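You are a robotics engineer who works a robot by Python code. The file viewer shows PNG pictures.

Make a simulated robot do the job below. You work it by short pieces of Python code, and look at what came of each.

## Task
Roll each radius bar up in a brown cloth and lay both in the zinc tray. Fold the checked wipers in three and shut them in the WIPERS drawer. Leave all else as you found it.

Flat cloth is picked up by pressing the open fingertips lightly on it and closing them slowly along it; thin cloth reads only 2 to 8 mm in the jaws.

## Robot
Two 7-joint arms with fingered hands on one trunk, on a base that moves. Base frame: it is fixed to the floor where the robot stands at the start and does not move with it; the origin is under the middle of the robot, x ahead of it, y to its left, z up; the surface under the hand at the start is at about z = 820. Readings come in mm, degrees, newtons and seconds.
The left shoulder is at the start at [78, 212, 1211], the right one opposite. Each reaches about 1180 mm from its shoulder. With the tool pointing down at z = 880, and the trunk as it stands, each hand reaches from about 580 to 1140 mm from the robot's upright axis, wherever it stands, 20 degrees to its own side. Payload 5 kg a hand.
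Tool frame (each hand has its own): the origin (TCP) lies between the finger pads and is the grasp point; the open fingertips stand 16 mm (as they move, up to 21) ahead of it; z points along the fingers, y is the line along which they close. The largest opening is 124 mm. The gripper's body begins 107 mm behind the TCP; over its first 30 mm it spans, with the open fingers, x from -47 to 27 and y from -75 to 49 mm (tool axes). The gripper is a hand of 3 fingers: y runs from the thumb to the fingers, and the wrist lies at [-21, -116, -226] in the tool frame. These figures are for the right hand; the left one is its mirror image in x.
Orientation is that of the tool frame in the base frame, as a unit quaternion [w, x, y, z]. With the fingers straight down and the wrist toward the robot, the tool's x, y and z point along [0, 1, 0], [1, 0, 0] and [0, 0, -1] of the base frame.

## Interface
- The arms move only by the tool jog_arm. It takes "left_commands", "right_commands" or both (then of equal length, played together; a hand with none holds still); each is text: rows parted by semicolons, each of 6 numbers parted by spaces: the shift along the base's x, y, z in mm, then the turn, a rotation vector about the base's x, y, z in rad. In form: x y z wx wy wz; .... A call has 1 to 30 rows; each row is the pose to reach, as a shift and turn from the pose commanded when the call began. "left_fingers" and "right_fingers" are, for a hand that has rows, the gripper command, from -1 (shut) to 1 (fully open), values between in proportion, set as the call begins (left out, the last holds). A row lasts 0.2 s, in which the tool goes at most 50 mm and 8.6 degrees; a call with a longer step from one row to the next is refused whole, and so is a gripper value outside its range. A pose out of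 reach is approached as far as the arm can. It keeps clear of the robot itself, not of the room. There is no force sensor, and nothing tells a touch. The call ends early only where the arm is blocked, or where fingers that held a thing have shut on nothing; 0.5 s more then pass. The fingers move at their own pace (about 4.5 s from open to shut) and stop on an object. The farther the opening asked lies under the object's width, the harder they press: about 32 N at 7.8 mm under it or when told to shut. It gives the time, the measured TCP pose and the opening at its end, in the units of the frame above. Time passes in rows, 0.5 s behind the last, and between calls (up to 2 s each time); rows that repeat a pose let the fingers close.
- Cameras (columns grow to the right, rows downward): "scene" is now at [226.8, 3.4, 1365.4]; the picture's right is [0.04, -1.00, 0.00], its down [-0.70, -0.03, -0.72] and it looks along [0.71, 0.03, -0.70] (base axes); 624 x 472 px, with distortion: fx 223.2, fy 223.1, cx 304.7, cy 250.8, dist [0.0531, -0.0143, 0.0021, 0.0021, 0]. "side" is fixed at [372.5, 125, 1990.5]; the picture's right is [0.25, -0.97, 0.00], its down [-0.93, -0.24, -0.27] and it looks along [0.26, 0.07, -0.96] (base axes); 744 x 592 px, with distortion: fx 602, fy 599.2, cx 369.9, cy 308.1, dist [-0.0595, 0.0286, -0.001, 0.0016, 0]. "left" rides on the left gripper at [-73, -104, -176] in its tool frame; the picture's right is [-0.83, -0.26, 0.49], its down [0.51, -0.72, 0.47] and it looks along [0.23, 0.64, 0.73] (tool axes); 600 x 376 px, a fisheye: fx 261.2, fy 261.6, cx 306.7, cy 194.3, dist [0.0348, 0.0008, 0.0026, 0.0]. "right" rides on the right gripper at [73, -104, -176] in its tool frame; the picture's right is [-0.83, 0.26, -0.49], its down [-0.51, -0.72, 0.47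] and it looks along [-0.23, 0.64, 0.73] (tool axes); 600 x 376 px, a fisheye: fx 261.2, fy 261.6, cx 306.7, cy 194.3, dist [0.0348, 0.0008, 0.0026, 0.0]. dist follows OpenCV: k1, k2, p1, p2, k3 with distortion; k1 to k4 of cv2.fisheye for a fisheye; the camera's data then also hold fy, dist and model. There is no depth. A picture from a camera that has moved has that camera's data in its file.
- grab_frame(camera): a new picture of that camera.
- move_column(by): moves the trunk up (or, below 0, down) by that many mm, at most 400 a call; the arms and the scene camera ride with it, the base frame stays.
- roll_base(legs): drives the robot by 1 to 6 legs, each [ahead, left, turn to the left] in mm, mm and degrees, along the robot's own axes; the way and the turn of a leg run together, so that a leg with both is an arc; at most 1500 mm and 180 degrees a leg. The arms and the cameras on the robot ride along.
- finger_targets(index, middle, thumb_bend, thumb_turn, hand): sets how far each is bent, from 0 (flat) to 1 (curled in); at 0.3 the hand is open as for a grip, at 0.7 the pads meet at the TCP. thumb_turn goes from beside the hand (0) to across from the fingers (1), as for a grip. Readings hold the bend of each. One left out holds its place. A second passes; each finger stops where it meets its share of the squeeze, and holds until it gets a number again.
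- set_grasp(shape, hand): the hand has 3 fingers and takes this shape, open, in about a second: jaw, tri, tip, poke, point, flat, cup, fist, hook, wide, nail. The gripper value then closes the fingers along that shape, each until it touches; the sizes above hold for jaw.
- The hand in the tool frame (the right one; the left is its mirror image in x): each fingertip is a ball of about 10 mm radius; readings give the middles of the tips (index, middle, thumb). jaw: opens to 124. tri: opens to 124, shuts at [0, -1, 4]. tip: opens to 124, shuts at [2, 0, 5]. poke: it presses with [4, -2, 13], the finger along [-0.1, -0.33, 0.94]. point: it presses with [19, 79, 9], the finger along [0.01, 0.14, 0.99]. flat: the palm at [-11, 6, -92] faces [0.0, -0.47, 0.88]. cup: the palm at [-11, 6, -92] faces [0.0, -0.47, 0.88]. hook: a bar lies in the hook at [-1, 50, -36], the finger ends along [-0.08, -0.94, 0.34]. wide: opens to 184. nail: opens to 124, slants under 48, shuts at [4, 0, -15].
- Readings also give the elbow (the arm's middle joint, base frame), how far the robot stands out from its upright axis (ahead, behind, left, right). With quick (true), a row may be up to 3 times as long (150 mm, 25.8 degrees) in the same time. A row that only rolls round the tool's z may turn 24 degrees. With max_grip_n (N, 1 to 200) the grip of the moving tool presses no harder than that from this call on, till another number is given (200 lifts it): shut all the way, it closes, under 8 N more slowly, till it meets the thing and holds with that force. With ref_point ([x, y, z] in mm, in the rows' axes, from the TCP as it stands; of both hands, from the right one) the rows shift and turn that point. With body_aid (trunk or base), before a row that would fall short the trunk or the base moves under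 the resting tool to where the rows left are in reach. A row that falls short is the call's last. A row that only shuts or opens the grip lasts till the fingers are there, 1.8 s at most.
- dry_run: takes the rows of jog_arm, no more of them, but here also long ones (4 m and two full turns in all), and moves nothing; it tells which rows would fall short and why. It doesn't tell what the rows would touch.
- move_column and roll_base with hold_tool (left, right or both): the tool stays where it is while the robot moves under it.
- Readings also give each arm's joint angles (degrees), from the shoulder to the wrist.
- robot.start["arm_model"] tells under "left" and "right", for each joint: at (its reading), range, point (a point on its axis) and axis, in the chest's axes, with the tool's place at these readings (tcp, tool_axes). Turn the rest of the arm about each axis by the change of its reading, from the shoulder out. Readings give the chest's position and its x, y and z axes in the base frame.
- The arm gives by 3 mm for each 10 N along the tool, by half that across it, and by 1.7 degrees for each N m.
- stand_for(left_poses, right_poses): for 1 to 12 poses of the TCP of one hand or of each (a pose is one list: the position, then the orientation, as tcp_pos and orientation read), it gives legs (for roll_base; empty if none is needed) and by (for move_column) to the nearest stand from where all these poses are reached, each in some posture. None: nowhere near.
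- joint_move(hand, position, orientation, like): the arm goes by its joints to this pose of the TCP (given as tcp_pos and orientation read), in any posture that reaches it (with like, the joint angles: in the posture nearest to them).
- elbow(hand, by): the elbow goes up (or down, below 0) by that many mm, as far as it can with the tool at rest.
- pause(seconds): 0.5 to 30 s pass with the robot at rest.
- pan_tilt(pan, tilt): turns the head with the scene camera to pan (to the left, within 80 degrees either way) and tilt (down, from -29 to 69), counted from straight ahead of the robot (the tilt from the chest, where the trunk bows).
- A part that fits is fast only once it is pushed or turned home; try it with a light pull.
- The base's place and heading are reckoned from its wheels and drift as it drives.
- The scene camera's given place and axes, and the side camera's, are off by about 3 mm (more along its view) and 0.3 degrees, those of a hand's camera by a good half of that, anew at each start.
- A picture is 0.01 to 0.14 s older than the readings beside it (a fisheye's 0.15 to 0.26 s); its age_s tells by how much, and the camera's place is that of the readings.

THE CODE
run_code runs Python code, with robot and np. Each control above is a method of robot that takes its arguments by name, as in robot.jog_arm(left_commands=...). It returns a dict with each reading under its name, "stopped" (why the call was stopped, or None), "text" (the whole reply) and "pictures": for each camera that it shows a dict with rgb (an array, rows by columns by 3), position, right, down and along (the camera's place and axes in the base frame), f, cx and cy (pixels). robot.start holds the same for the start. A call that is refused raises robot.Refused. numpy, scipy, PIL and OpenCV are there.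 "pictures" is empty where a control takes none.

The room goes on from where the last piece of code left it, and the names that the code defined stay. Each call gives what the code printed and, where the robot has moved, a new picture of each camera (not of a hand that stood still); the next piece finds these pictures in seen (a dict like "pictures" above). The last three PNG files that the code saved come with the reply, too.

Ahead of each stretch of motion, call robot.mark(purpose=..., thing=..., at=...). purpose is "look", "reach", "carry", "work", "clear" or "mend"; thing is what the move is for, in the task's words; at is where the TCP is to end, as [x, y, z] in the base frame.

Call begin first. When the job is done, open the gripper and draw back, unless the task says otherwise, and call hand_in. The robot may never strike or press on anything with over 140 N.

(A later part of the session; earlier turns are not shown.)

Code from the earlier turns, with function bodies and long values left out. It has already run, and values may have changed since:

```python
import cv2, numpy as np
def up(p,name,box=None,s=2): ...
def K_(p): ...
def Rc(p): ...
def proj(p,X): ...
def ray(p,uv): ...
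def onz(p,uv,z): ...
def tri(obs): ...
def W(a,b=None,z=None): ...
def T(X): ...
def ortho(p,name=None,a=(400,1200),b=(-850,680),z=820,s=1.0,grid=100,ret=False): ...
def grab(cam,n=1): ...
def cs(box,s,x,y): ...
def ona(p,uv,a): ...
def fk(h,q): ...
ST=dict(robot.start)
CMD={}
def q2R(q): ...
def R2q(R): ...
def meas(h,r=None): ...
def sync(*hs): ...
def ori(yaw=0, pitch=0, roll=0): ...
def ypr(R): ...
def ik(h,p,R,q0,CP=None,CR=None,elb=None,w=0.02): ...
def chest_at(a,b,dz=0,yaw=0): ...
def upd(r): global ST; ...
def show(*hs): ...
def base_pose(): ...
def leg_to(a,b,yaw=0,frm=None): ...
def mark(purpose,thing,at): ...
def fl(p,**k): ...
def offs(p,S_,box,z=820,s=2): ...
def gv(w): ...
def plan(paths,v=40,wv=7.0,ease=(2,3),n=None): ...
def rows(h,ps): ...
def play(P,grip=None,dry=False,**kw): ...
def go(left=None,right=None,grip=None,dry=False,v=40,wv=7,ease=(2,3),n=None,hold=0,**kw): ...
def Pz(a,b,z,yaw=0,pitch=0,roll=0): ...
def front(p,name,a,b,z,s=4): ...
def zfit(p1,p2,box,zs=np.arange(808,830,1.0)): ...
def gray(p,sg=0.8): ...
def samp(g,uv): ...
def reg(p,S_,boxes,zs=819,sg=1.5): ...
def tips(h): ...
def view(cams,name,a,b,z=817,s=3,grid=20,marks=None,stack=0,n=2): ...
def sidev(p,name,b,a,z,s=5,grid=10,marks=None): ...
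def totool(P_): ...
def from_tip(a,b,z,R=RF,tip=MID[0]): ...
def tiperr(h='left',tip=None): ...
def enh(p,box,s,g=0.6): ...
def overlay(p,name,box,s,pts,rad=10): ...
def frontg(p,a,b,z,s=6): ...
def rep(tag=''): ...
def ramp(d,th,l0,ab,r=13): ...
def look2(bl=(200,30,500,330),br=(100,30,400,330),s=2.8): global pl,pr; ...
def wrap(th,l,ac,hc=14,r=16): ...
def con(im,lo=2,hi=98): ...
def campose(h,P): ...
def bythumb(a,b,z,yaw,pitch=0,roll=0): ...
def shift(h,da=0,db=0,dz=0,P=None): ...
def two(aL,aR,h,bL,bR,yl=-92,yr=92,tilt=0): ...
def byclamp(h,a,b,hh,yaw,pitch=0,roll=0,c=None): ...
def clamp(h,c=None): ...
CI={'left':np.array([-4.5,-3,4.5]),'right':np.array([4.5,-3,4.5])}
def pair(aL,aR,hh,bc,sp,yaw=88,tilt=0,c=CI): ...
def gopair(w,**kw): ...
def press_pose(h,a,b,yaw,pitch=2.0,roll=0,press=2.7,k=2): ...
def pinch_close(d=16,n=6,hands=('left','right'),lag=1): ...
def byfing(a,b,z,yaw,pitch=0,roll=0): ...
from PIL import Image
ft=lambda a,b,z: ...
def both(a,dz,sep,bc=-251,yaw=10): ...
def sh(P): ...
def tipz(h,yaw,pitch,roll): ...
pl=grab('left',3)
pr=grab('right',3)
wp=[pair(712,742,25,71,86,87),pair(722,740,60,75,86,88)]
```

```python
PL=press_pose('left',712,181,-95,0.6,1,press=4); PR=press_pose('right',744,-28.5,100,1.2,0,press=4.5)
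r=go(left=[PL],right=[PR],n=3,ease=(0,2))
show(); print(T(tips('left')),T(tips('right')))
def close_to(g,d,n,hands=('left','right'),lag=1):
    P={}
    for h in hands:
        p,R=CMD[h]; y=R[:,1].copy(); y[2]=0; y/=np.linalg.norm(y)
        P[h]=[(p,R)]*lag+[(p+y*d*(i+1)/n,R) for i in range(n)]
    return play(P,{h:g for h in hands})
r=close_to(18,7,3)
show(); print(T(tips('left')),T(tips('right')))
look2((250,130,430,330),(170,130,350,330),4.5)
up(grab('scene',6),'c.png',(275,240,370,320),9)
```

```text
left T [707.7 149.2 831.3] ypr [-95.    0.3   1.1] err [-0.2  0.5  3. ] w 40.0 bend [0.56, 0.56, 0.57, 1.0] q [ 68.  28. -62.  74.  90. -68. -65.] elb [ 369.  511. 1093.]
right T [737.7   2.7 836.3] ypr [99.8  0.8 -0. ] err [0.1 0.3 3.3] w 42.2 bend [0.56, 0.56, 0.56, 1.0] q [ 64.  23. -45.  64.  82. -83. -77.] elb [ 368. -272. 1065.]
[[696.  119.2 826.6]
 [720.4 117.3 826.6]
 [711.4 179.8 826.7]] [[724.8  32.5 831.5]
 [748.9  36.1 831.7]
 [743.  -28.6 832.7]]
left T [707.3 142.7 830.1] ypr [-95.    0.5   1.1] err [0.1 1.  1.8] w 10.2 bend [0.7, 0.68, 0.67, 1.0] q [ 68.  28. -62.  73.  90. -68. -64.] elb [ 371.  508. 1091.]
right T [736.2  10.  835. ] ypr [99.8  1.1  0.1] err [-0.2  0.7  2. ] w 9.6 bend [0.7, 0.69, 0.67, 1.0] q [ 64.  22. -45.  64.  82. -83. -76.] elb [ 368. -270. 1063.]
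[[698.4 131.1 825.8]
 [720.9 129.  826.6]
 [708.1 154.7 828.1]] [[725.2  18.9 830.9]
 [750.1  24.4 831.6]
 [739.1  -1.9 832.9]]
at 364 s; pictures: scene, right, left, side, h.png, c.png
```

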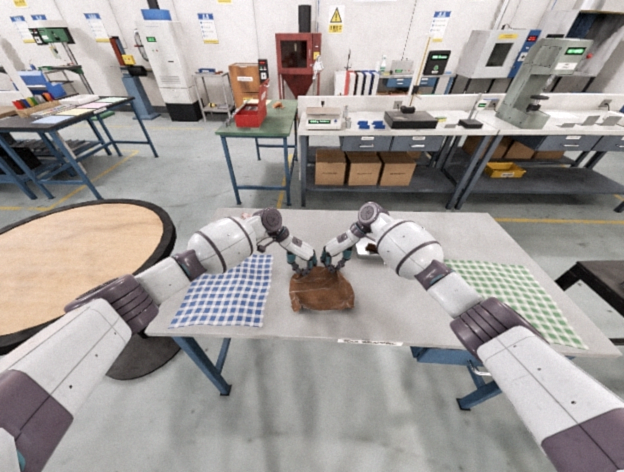

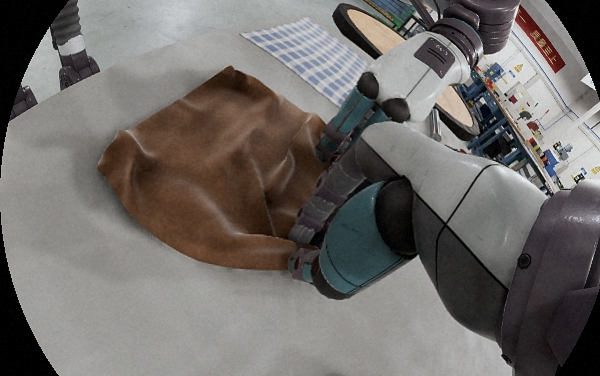

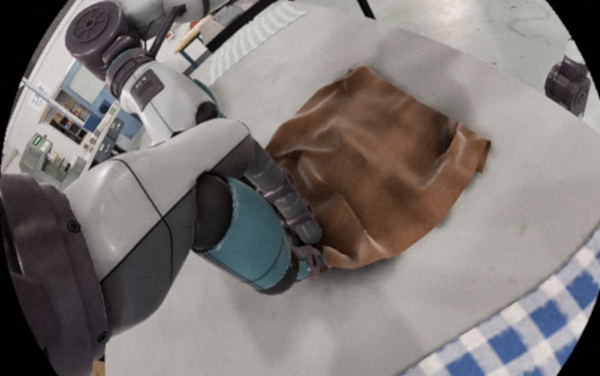

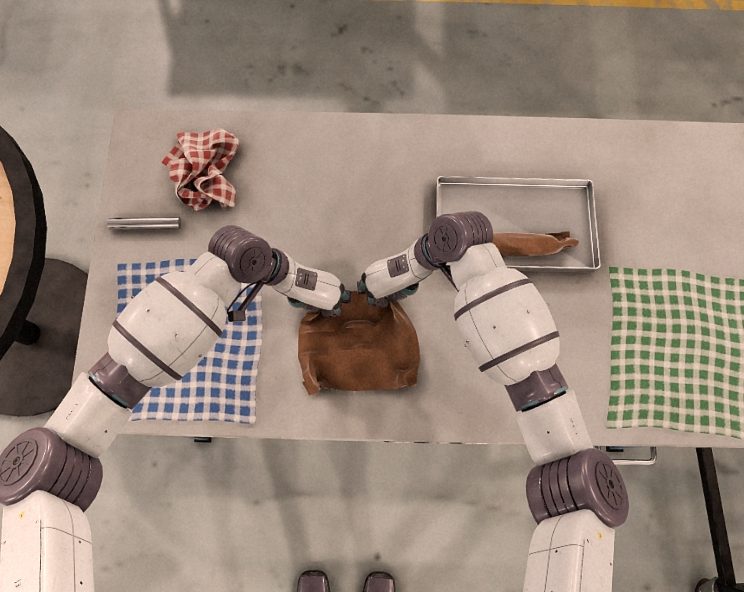

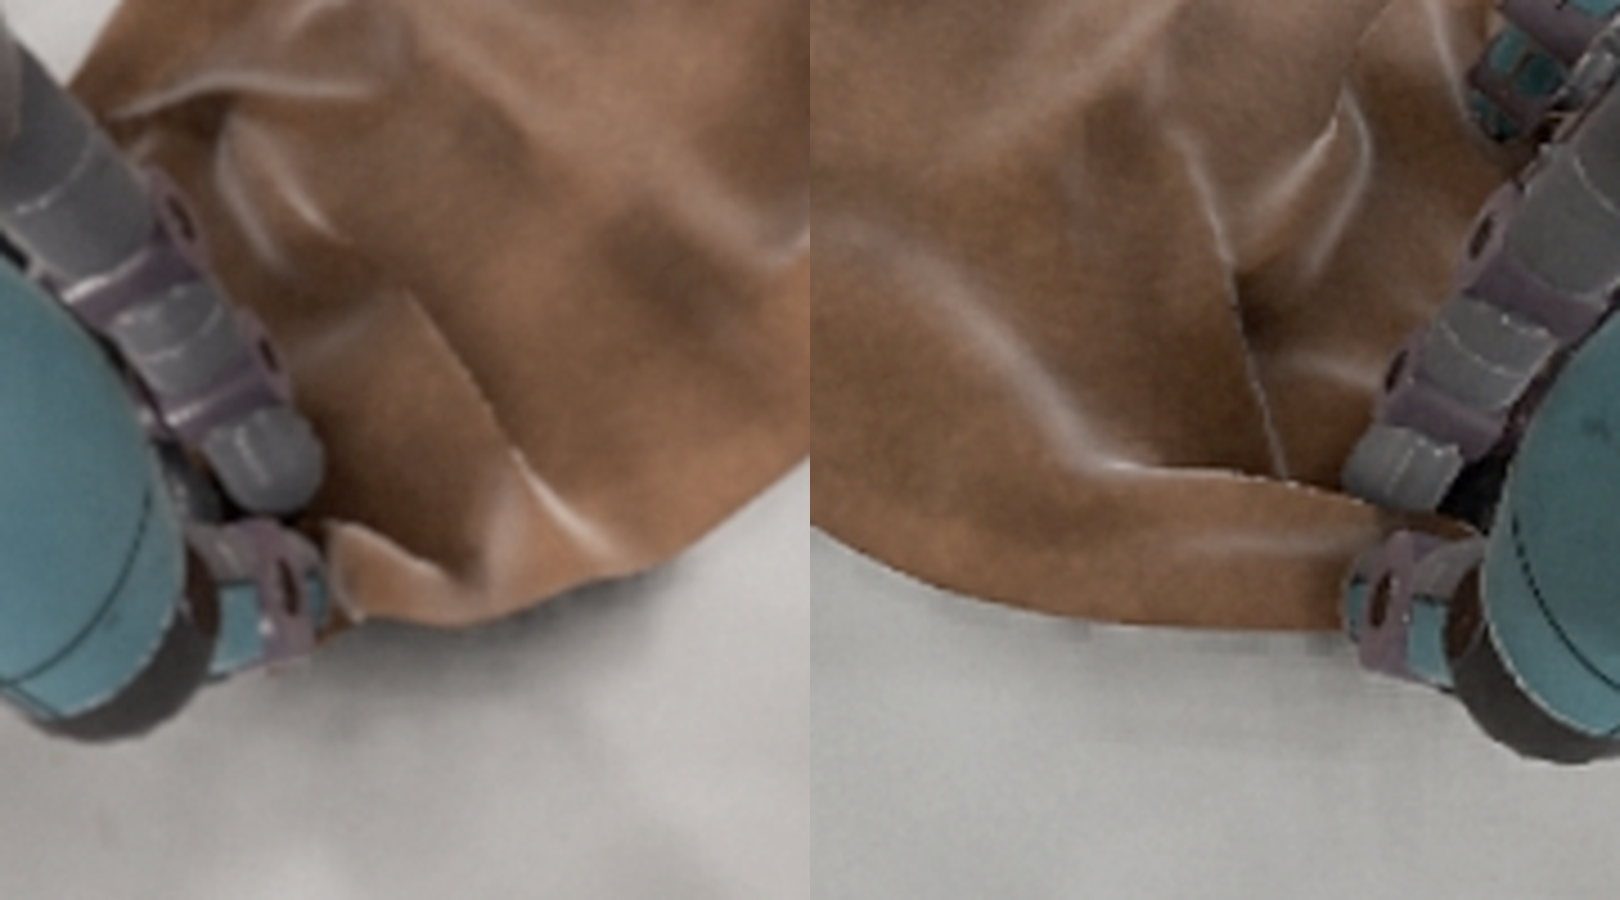

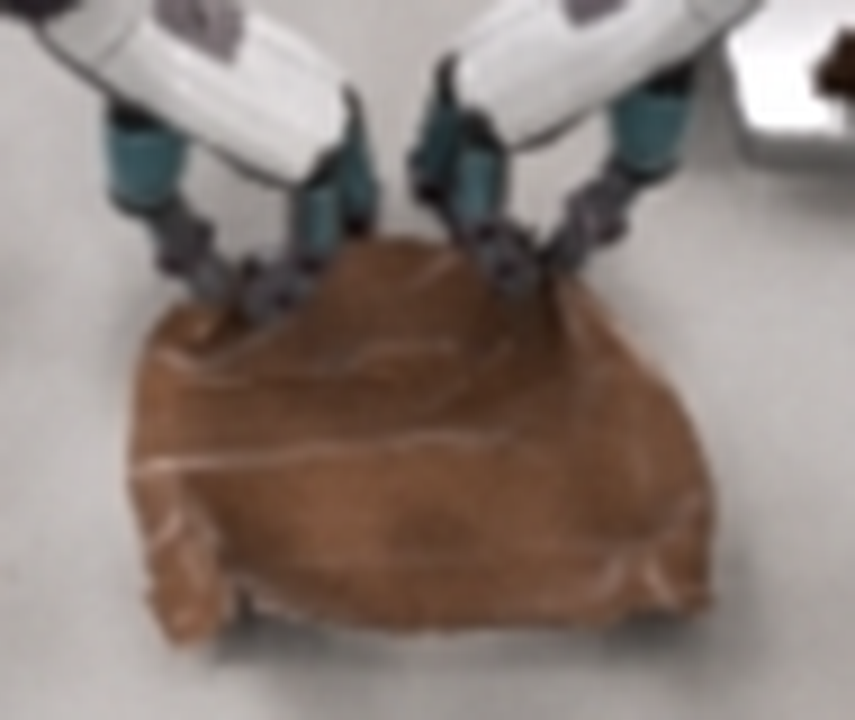

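```python
Image.fromarray(np.concatenate([enh(pl,(280,210,360,290),10,.5),enh(pr,(250,210,330,290),10,.5)],1)).save('h0.png')
r=play({h:[CMD[h]]*4 for h in ('left','right')},{'left':0,'right':0})
show(); print(T(tips('left')),T(tips('right')))
r=go(left=[shift('left',2,0,32)],right=[shift('right',0,0,32)],v=10,ease=(1,1))
look2((250,130,430,330),(170,130,350,330),4.5)
up(grab('scene',6),'c.png',(275,230,370,320),9)
```

```text
left T [707.6 142.9 828.5] ypr [-95.    0.5   1.1] err [0.3 1.1 0.2] w 0.3 bend [0.72, 0.71, 0.75, 1.0] q [ 68.  28. -62.  73.  90. -68. -64.] elb [ 371.  508. 1090.]
right T [736.5   9.8 834.7] ypr [99.8  1.1  0.2] err [0.1 0.4 1.7] w 0.0 bend [0.71, 0.72, 0.7, 1.0] q [ 64.  22. -45.  64.  82. -83. -76.] elb [ 368. -270. 1063.]
[[694.8 141.2 826.4]
 [722.4 134.1 826.2]
 [707.3 139.2 831.3]] [[722.5  11.9 831. ]
 [751.1  16.6 832.6]
 [737.5   3.9 834.5]]
at 368 s; pictures: scene, right, left, side, h0.png, h.png, c.png
```

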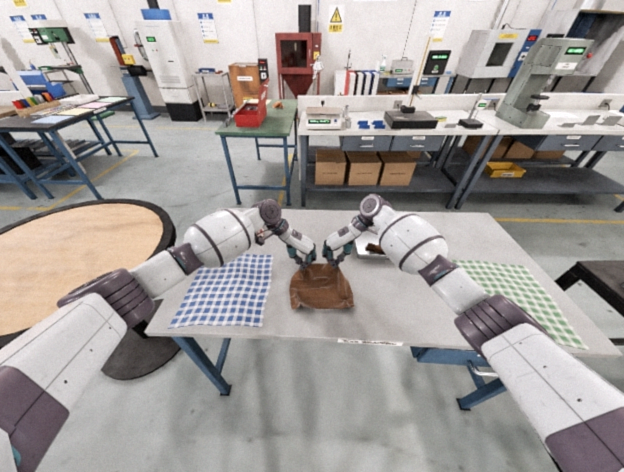

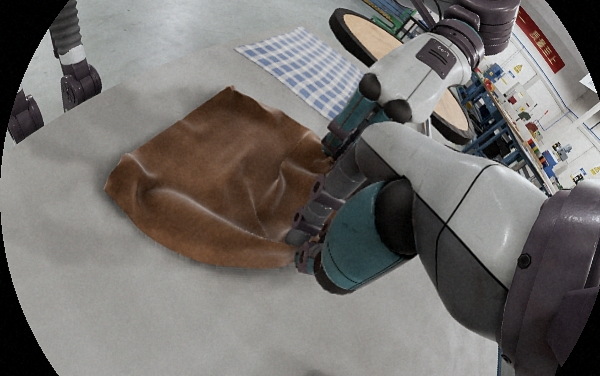

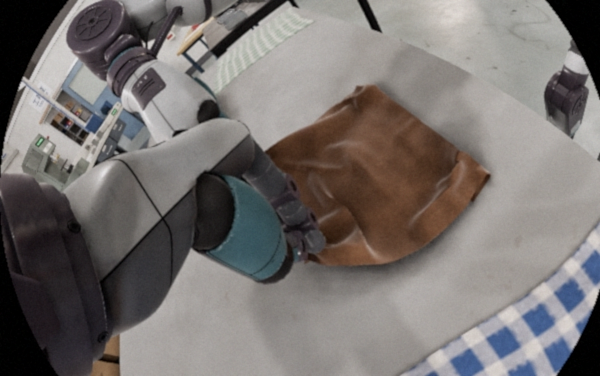

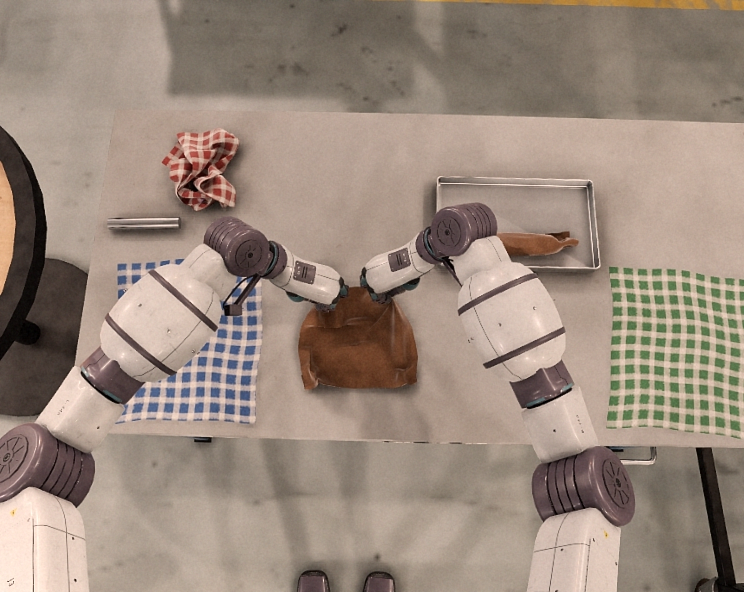

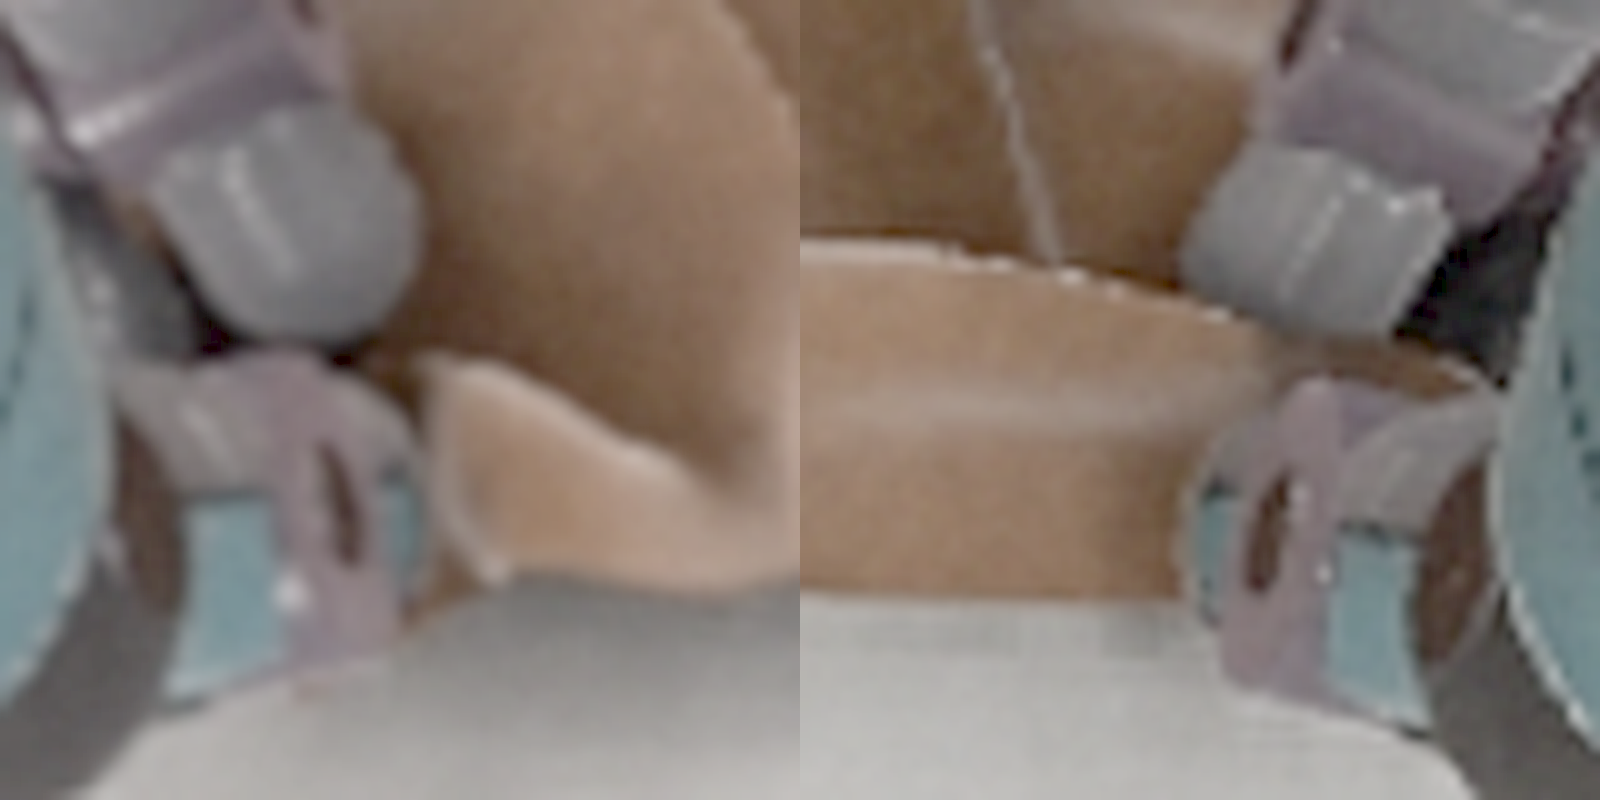

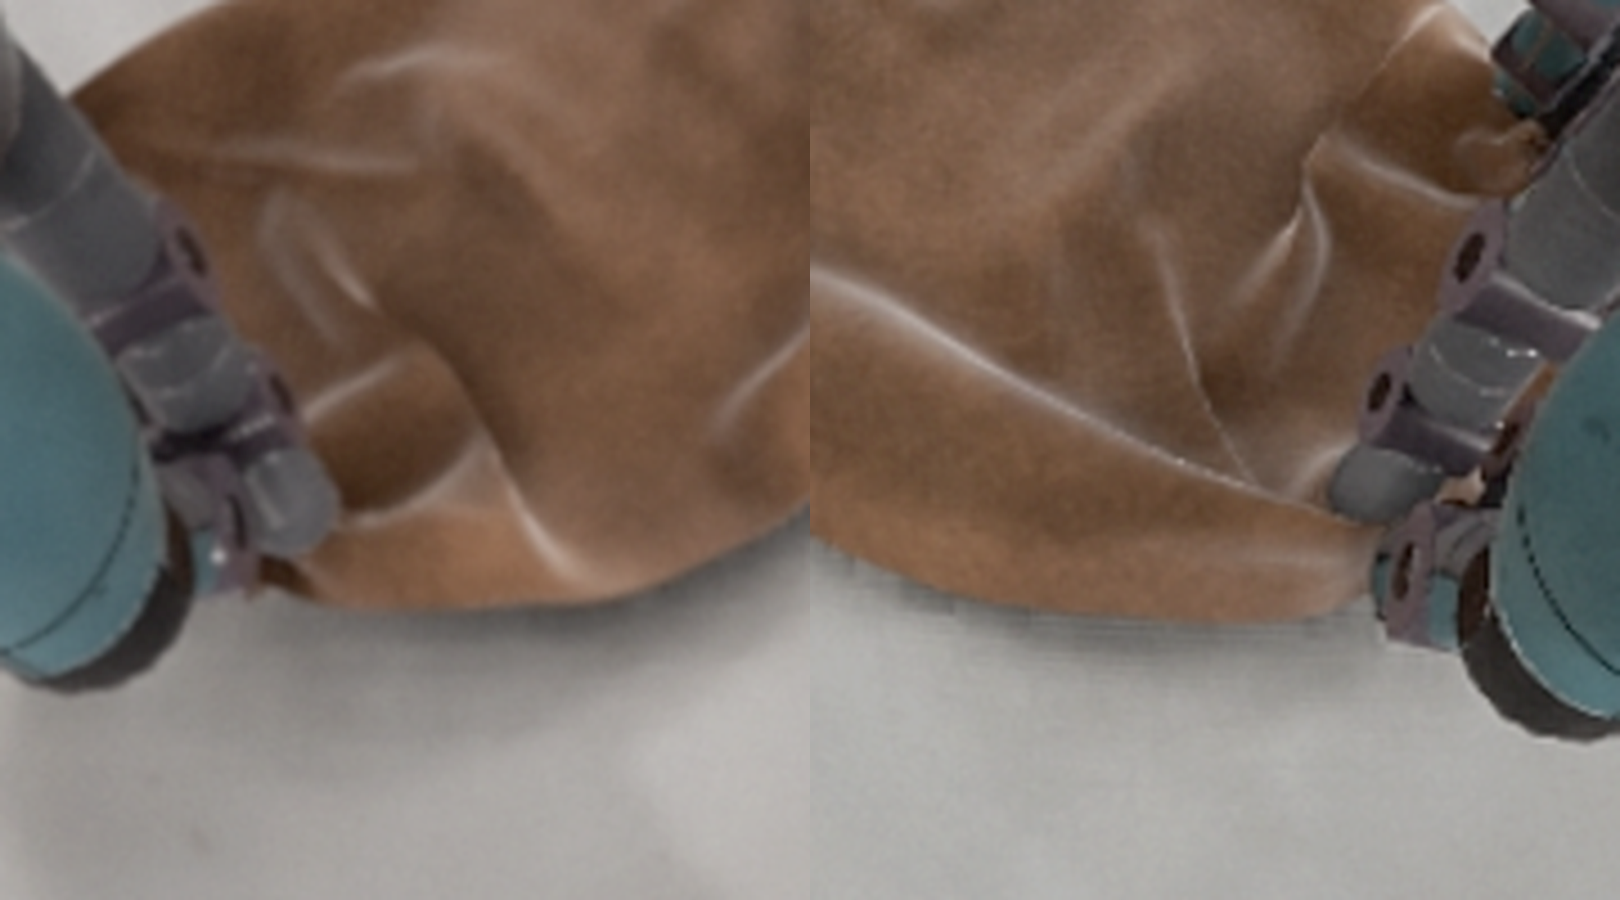

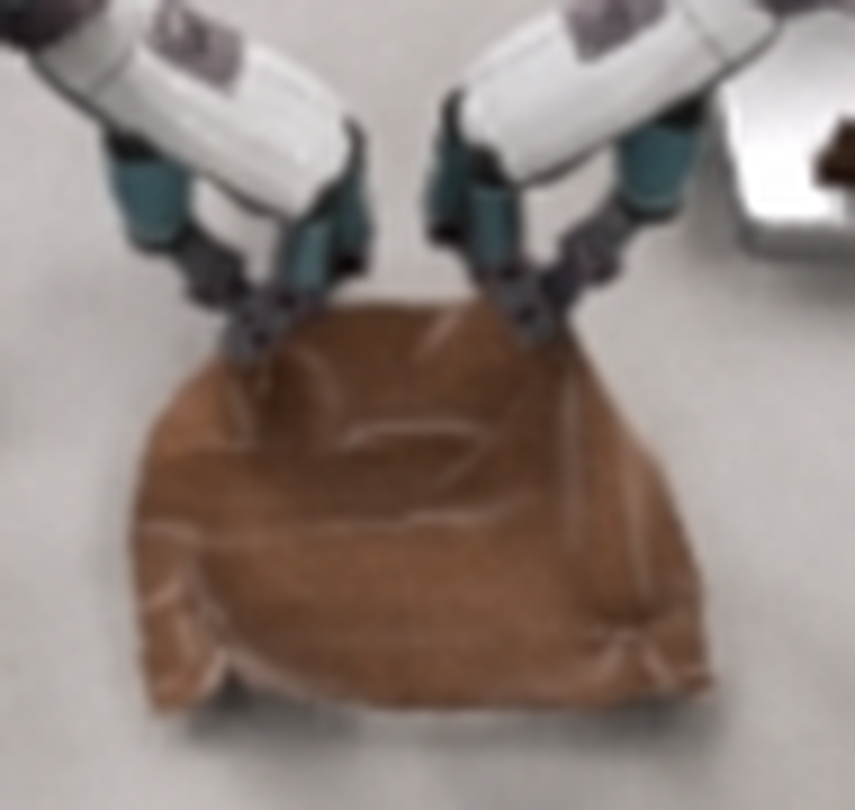

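```python
def hp(aL,aR,hh,bc,sep,yl=88,yr=88): 
    c=np.array([0,0,4.]); return byclamp('left',aL,bc+sep/2,hh,-yl,0,0,c),byclamp('right',aR,bc-sep/2,hh,yr,0,0,c)
wp=[hp(715,735,90,78,134,93,96),hp(735,742,180,85,137,88,90),hp(785,788,262,92,138,84,84),hp(840,843,272,95,138,80,80)]
gopair(wp,dry=True)
mark('work','second brown cloth',wp[-1][0][0])
r=gopair(wp,v=28,ease=(3,4))
show()
look2((150,60,550,376),(50,60,450,376),2.2)
up(grab('scene',6),'c.png',(260,150,390,300),6)
```

```text
DRY 10 every row is in reach
left fingertips at the last pose, as now bent (base frame): [[774.0, 345.0, 1090.0], [800.0, 345.0, 1086.0], [787.0, 347.0, 1095.0]]
right fingertips at the last pose, as now bent (base frame): [[806.0, 221.0, 1094.0], [832.0, 221.0, 1095.0], [819.0, 209.0, 1097.0]]
left T [ 840.2  164.7 1093.2] ypr [-80.    0.1  -0.1] err [ 0.2  0.7 -0.3] w 0.0 bend [0.72, 0.67, 0.77, 1.0] q [ 88.  23. -58.  61.  92. -79. -49.] elb [ 451.  473. 1231.]
right T [ 843.5   25.9 1098. ] ypr [80.3  0.1 -0.1] err [ 0.5 -0.1 -0.3] w 0.0 bend [0.71, 0.71, 0.7, 1.0] q [ 83.  19. -42.  60.  79. -88. -51.] elb [ 448. -241. 1191.]
at 375 s; pictures: scene, right, left, side, h.png, c.png
```

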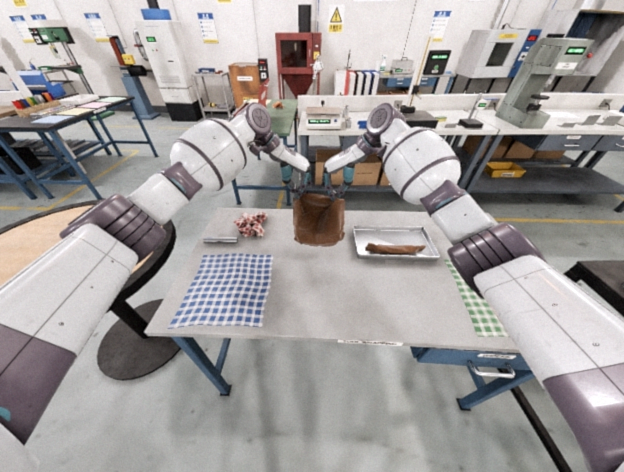

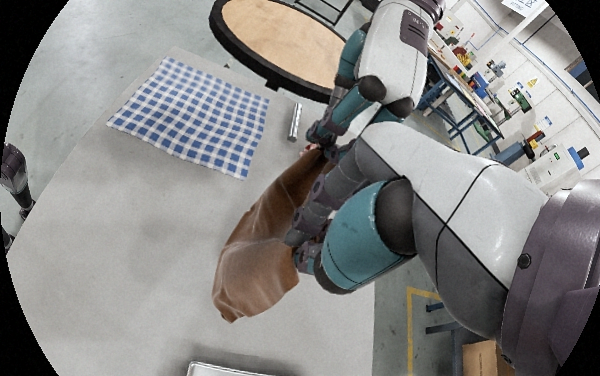

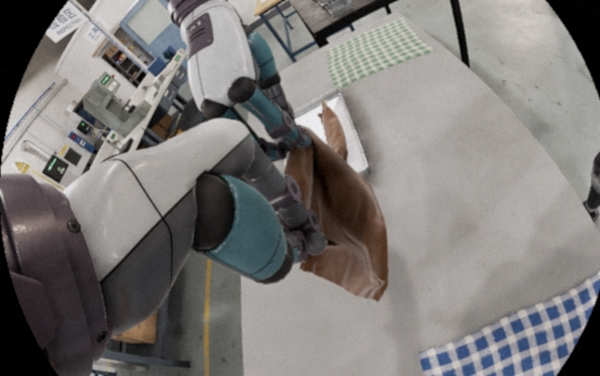

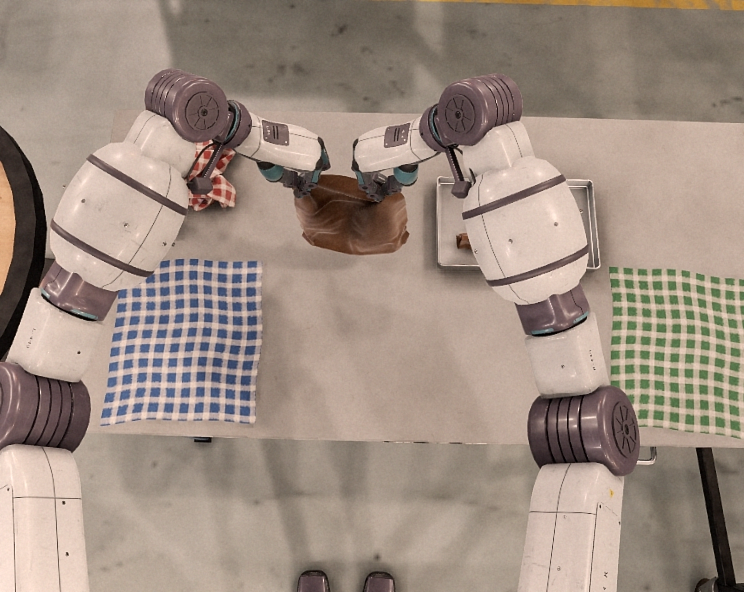

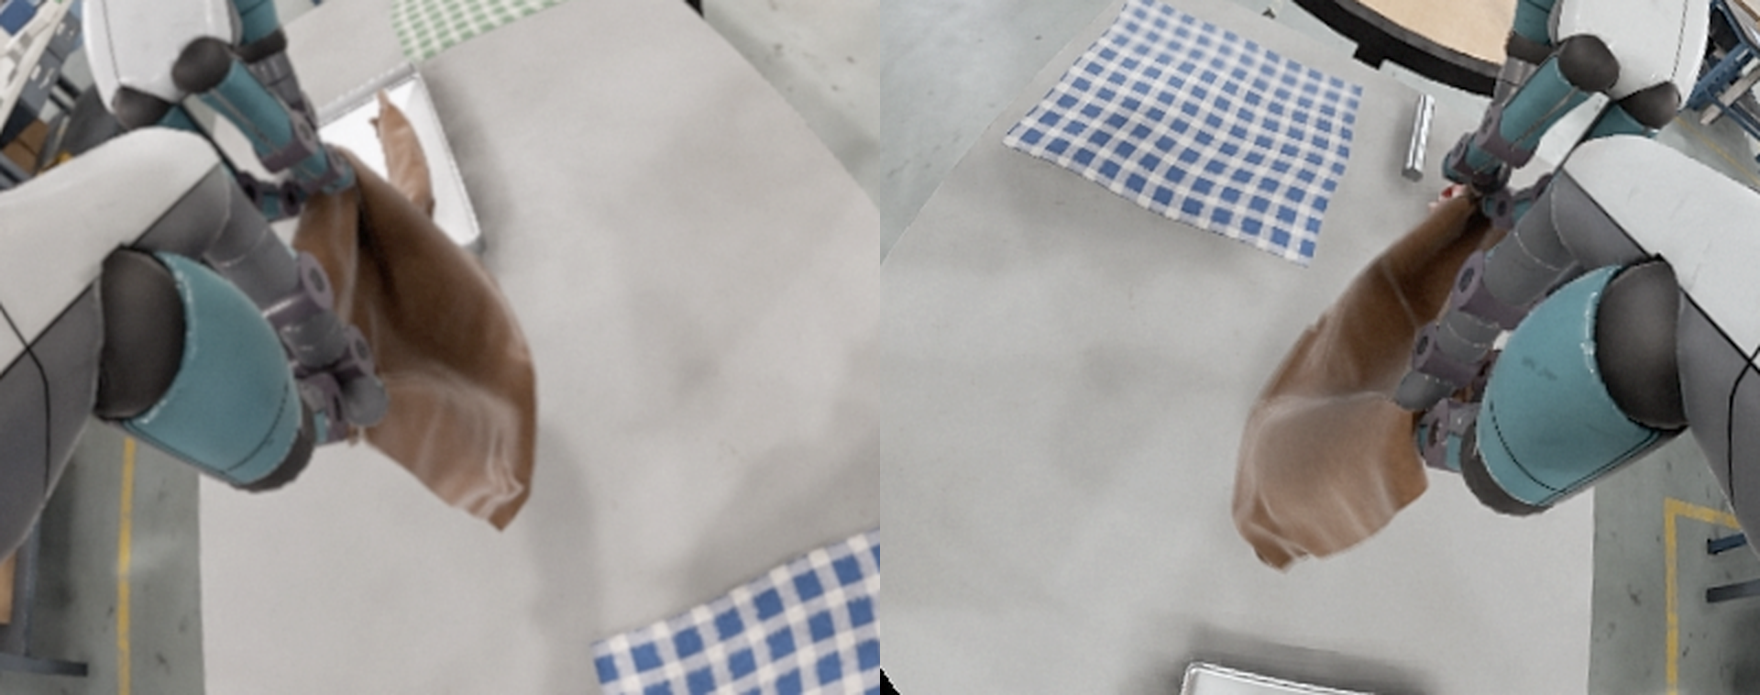

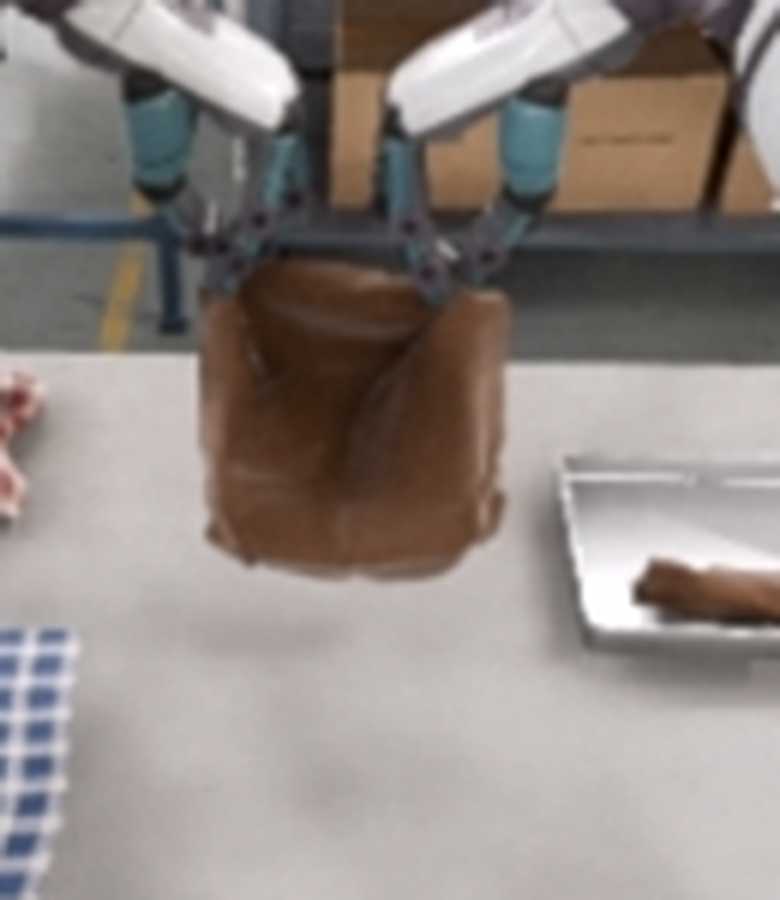

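```python
pc=grab('scene',6); ps=grab('side',6)
up(ps,'s.png',(280,150,430,270),7)
Image.fromarray(np.concatenate([enh(pl,(290,180,410,320),6,.7),enh(pr,(195,190,315,330),6,.7)],1)).save('h.png')
X_,e=tri([(pc,np.array((294.7,239.2))),(pl,np.array((377.3,300.9)))]); print(T(X_),e,proj(ps,X_))
X_,e=tri([(pc,np.array((321,246.3))),(ps,np.array((357,254.)))]); print(T(X_),e)
```

```text
[840.2 178.8 885.5] [array([-0.8,  0.3]), array([-1.3, -2. ])] [[304.3 236.2]]
[804.4  69.3 885. ] [array([-1.1, -0.2]), array([2.2, 0.4])]
at 378 s; pictures: s.png, h.png
```

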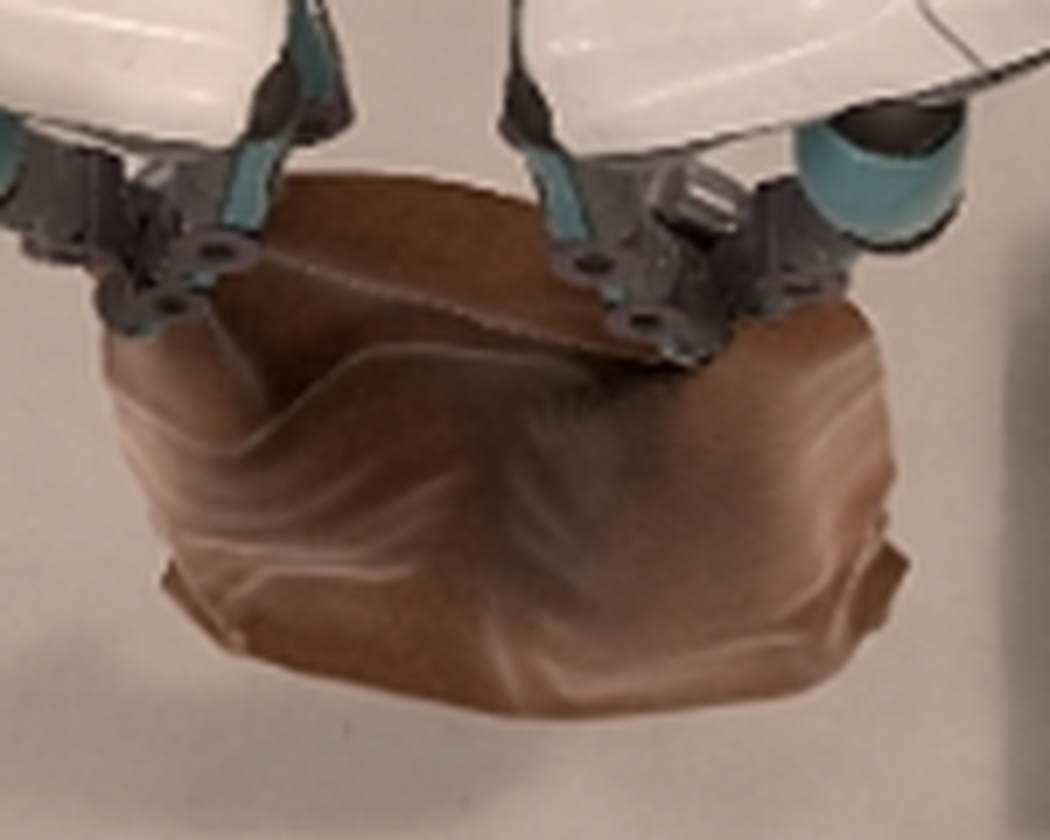

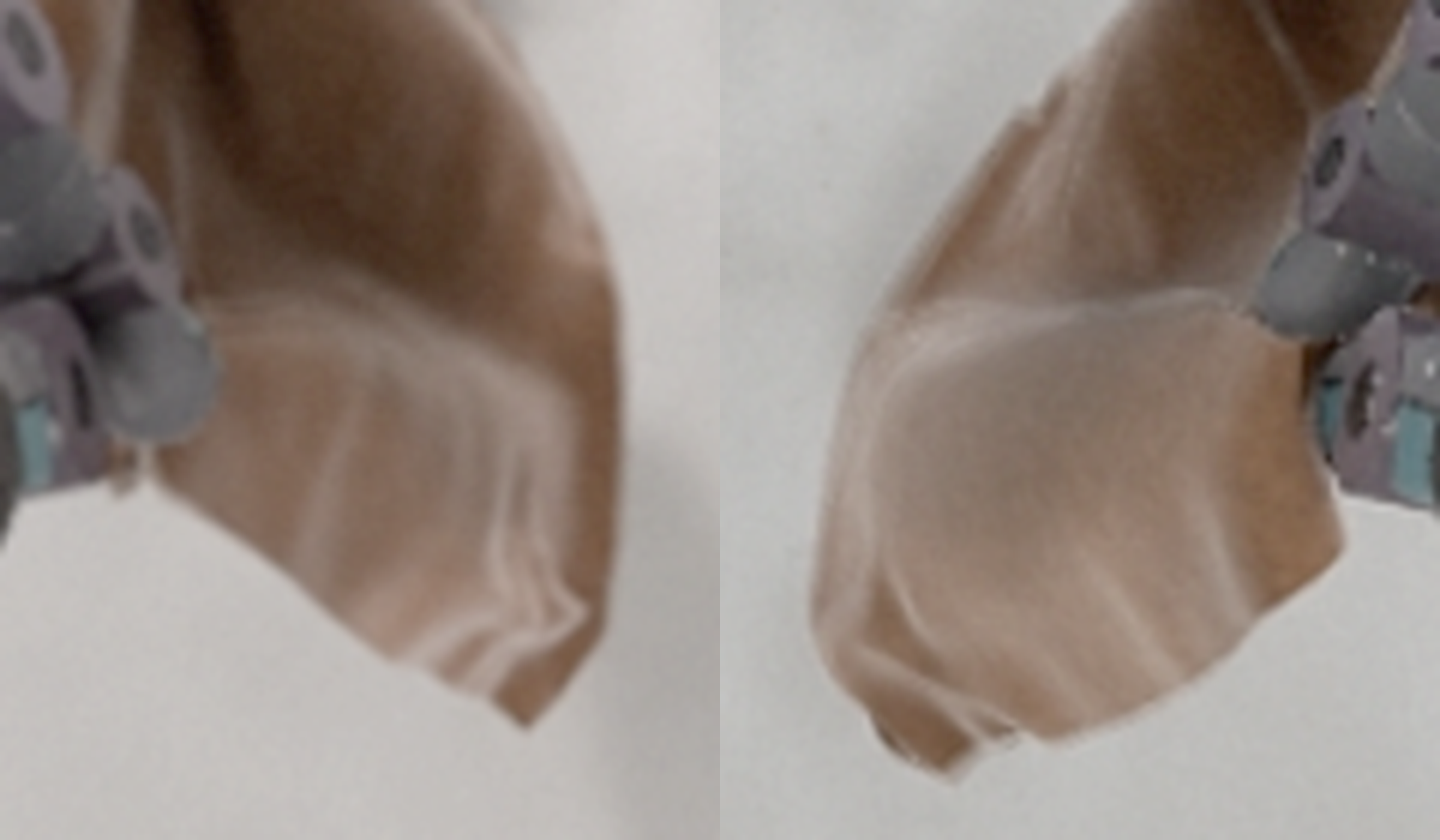

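```python
wp=[hp(700,703,250,95,140,84,84),hp(560,563,222,95,140,88,88),hp(535,538,204,95,140,88,88)]
wp2=[hp(590,593,188,95,140,88,88),hp(680,683,120,95,140,88,88),hp(765,768,42,95,140,88,88),hp(800,803,16,95,140,88,88)]
gopair(wp+wp2,dry=True)
mark('carry','second brown cloth',wp2[-1][0][0])
r=gopair(wp,v=36,ease=(3,4))
r=gopair(wp2,v=22,ease=(2,3))
show()
look2((150,60,550,376),(50,60,450,376),2.2)
view(['side'],'v.png',(540,860),(-60,260),z=820,s=2.8,n=4)
```

```text
DRY 19 every row is in reach
left fingertips at the last pose, as now bent (base frame): [[734.0, 340.0, 835.0], [762.0, 336.0, 831.0], [748.0, 339.0, 839.0]]
right fingertips at the last pose, as now bent (base frame): [[766.0, 209.0, 838.0], [792.0, 213.0, 839.0], [780.0, 200.0, 841.0]]
left T [800.4 165.1 837.2] ypr [-87.9  -0.1   0.1] err [ 0.4  0.1 -0.3] w 0.0 bend [0.72, 0.68, 0.76, 1.0] q [ 74.  21. -61.  54.  91. -69. -69.] elb [ 412.  453. 1118.]
right T [803.3  24.9 841.8] ypr [88.1  0.   0.1] err [ 0.3 -0.1 -0.5] w 0.0 bend [0.71, 0.71, 0.7, 1.0] q [ 68.  17. -44.  53.  78. -77. -71.] elb [ 400. -227. 1085.]
at 387 s; pictures: scene, right, left, side, h.png, v.png
```

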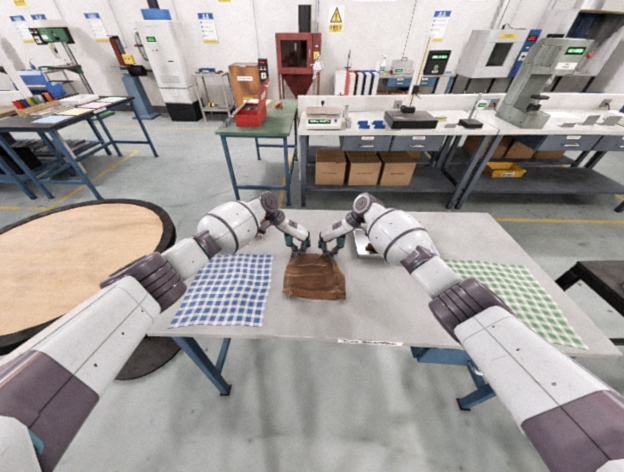

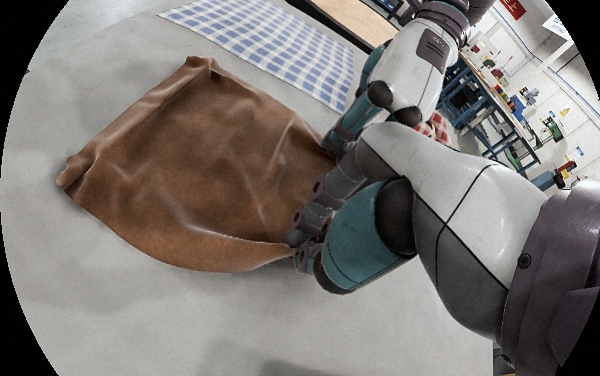

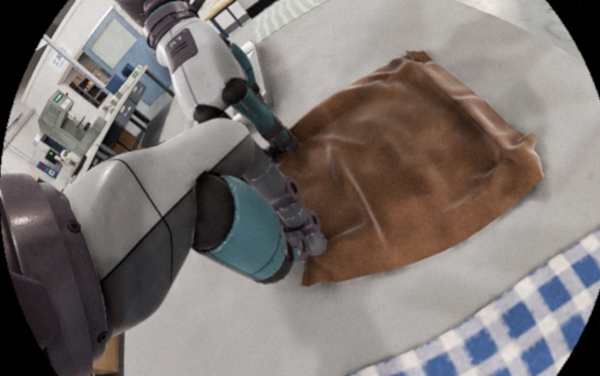

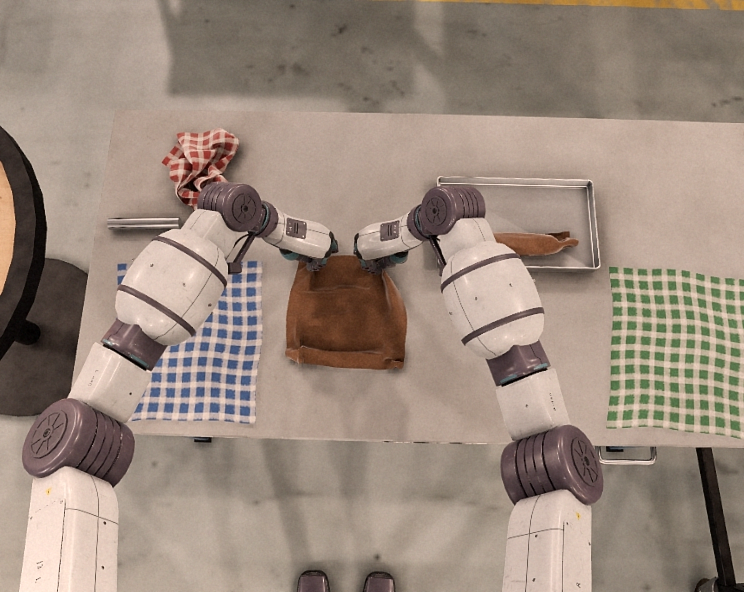

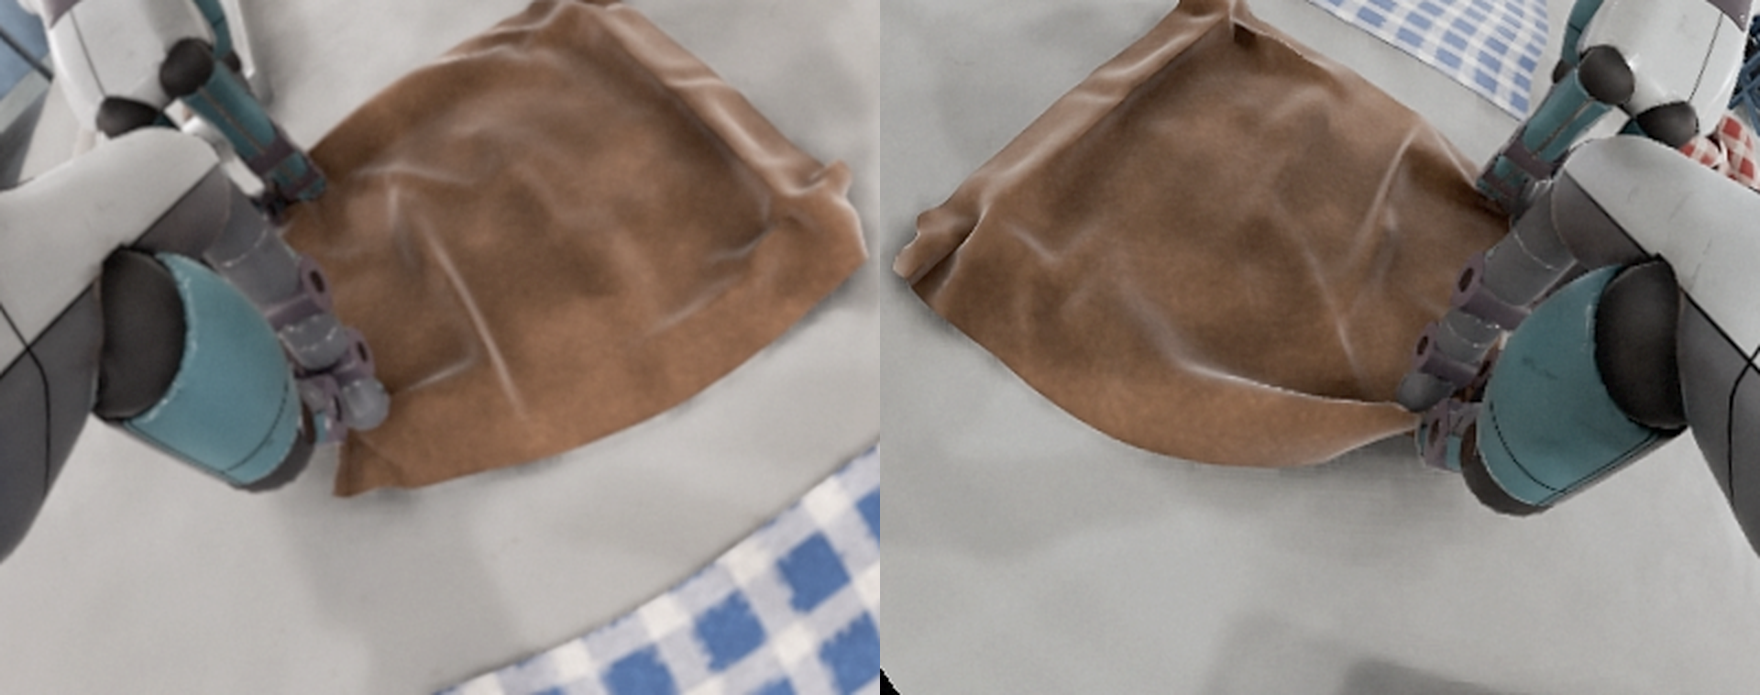

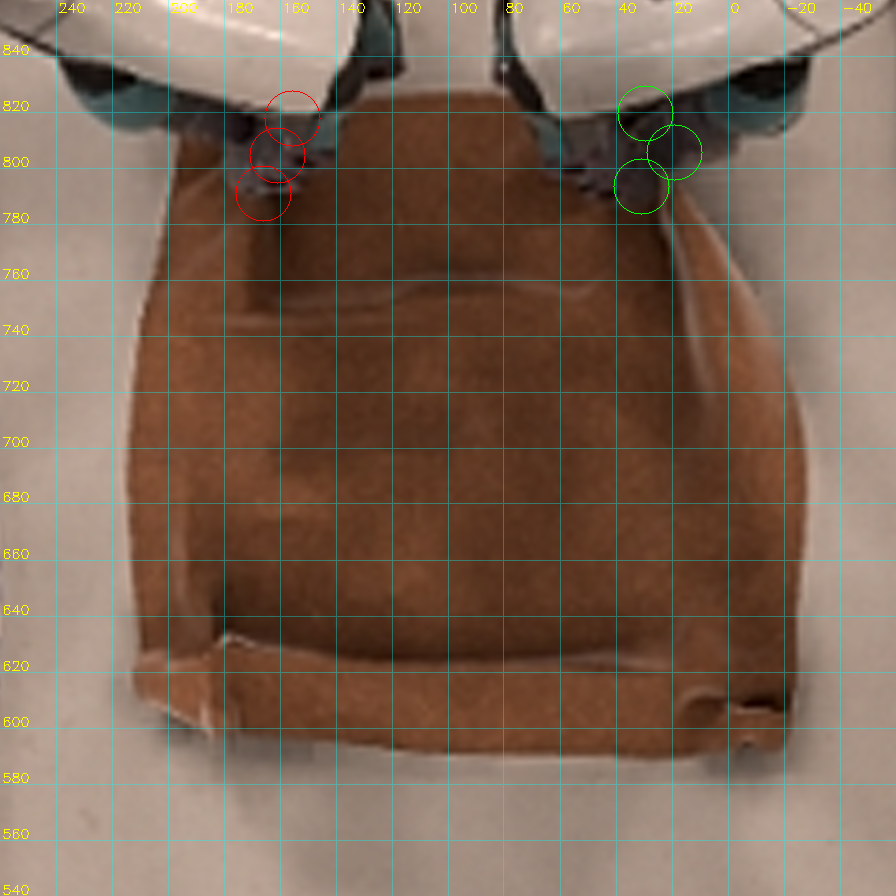

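```python
show()
pl=grab('left',4); pr=grab('right',4); pc=grab('scene',6)
Image.fromarray(np.concatenate([enh(pl,(250,110,400,300),4.7,.6),enh(pr,(170,170,360,320),4.7,.6)[:,:].tolist() and np.pad(enh(pr,(170,170,360,320),4.7,.6),((0,int(190*4.7)-int(150*4.7)),(0,0),(0,0)))],1)).save('h.png')
up(pc,'c.png',(270,225,365,310),9)
view([pl,pr],'v.png',(560,860),(-60,260),z=820,s=2.6,stack=1)
```

```text
left T [800.4 165.1 837.2] ypr [-87.9  -0.1   0.1] err [ 0.4  0.1 -0.3] w 0.0 bend [0.72, 0.68, 0.76, 1.0] q [ 74.  21. -61.  54.  91. -69. -69.] elb [ 412.  453. 1118.]
right T [803.3  24.9 841.8] ypr [88.1  0.   0.1] err [ 0.3 -0.1 -0.5] w 0.0 bend [0.71, 0.71, 0.7, 1.0] q [ 68.  17. -44.  53.  78. -77. -71.] elb [ 400. -227. 1085.]
at 387 s; pictures: h.png, c.png, v.png
```

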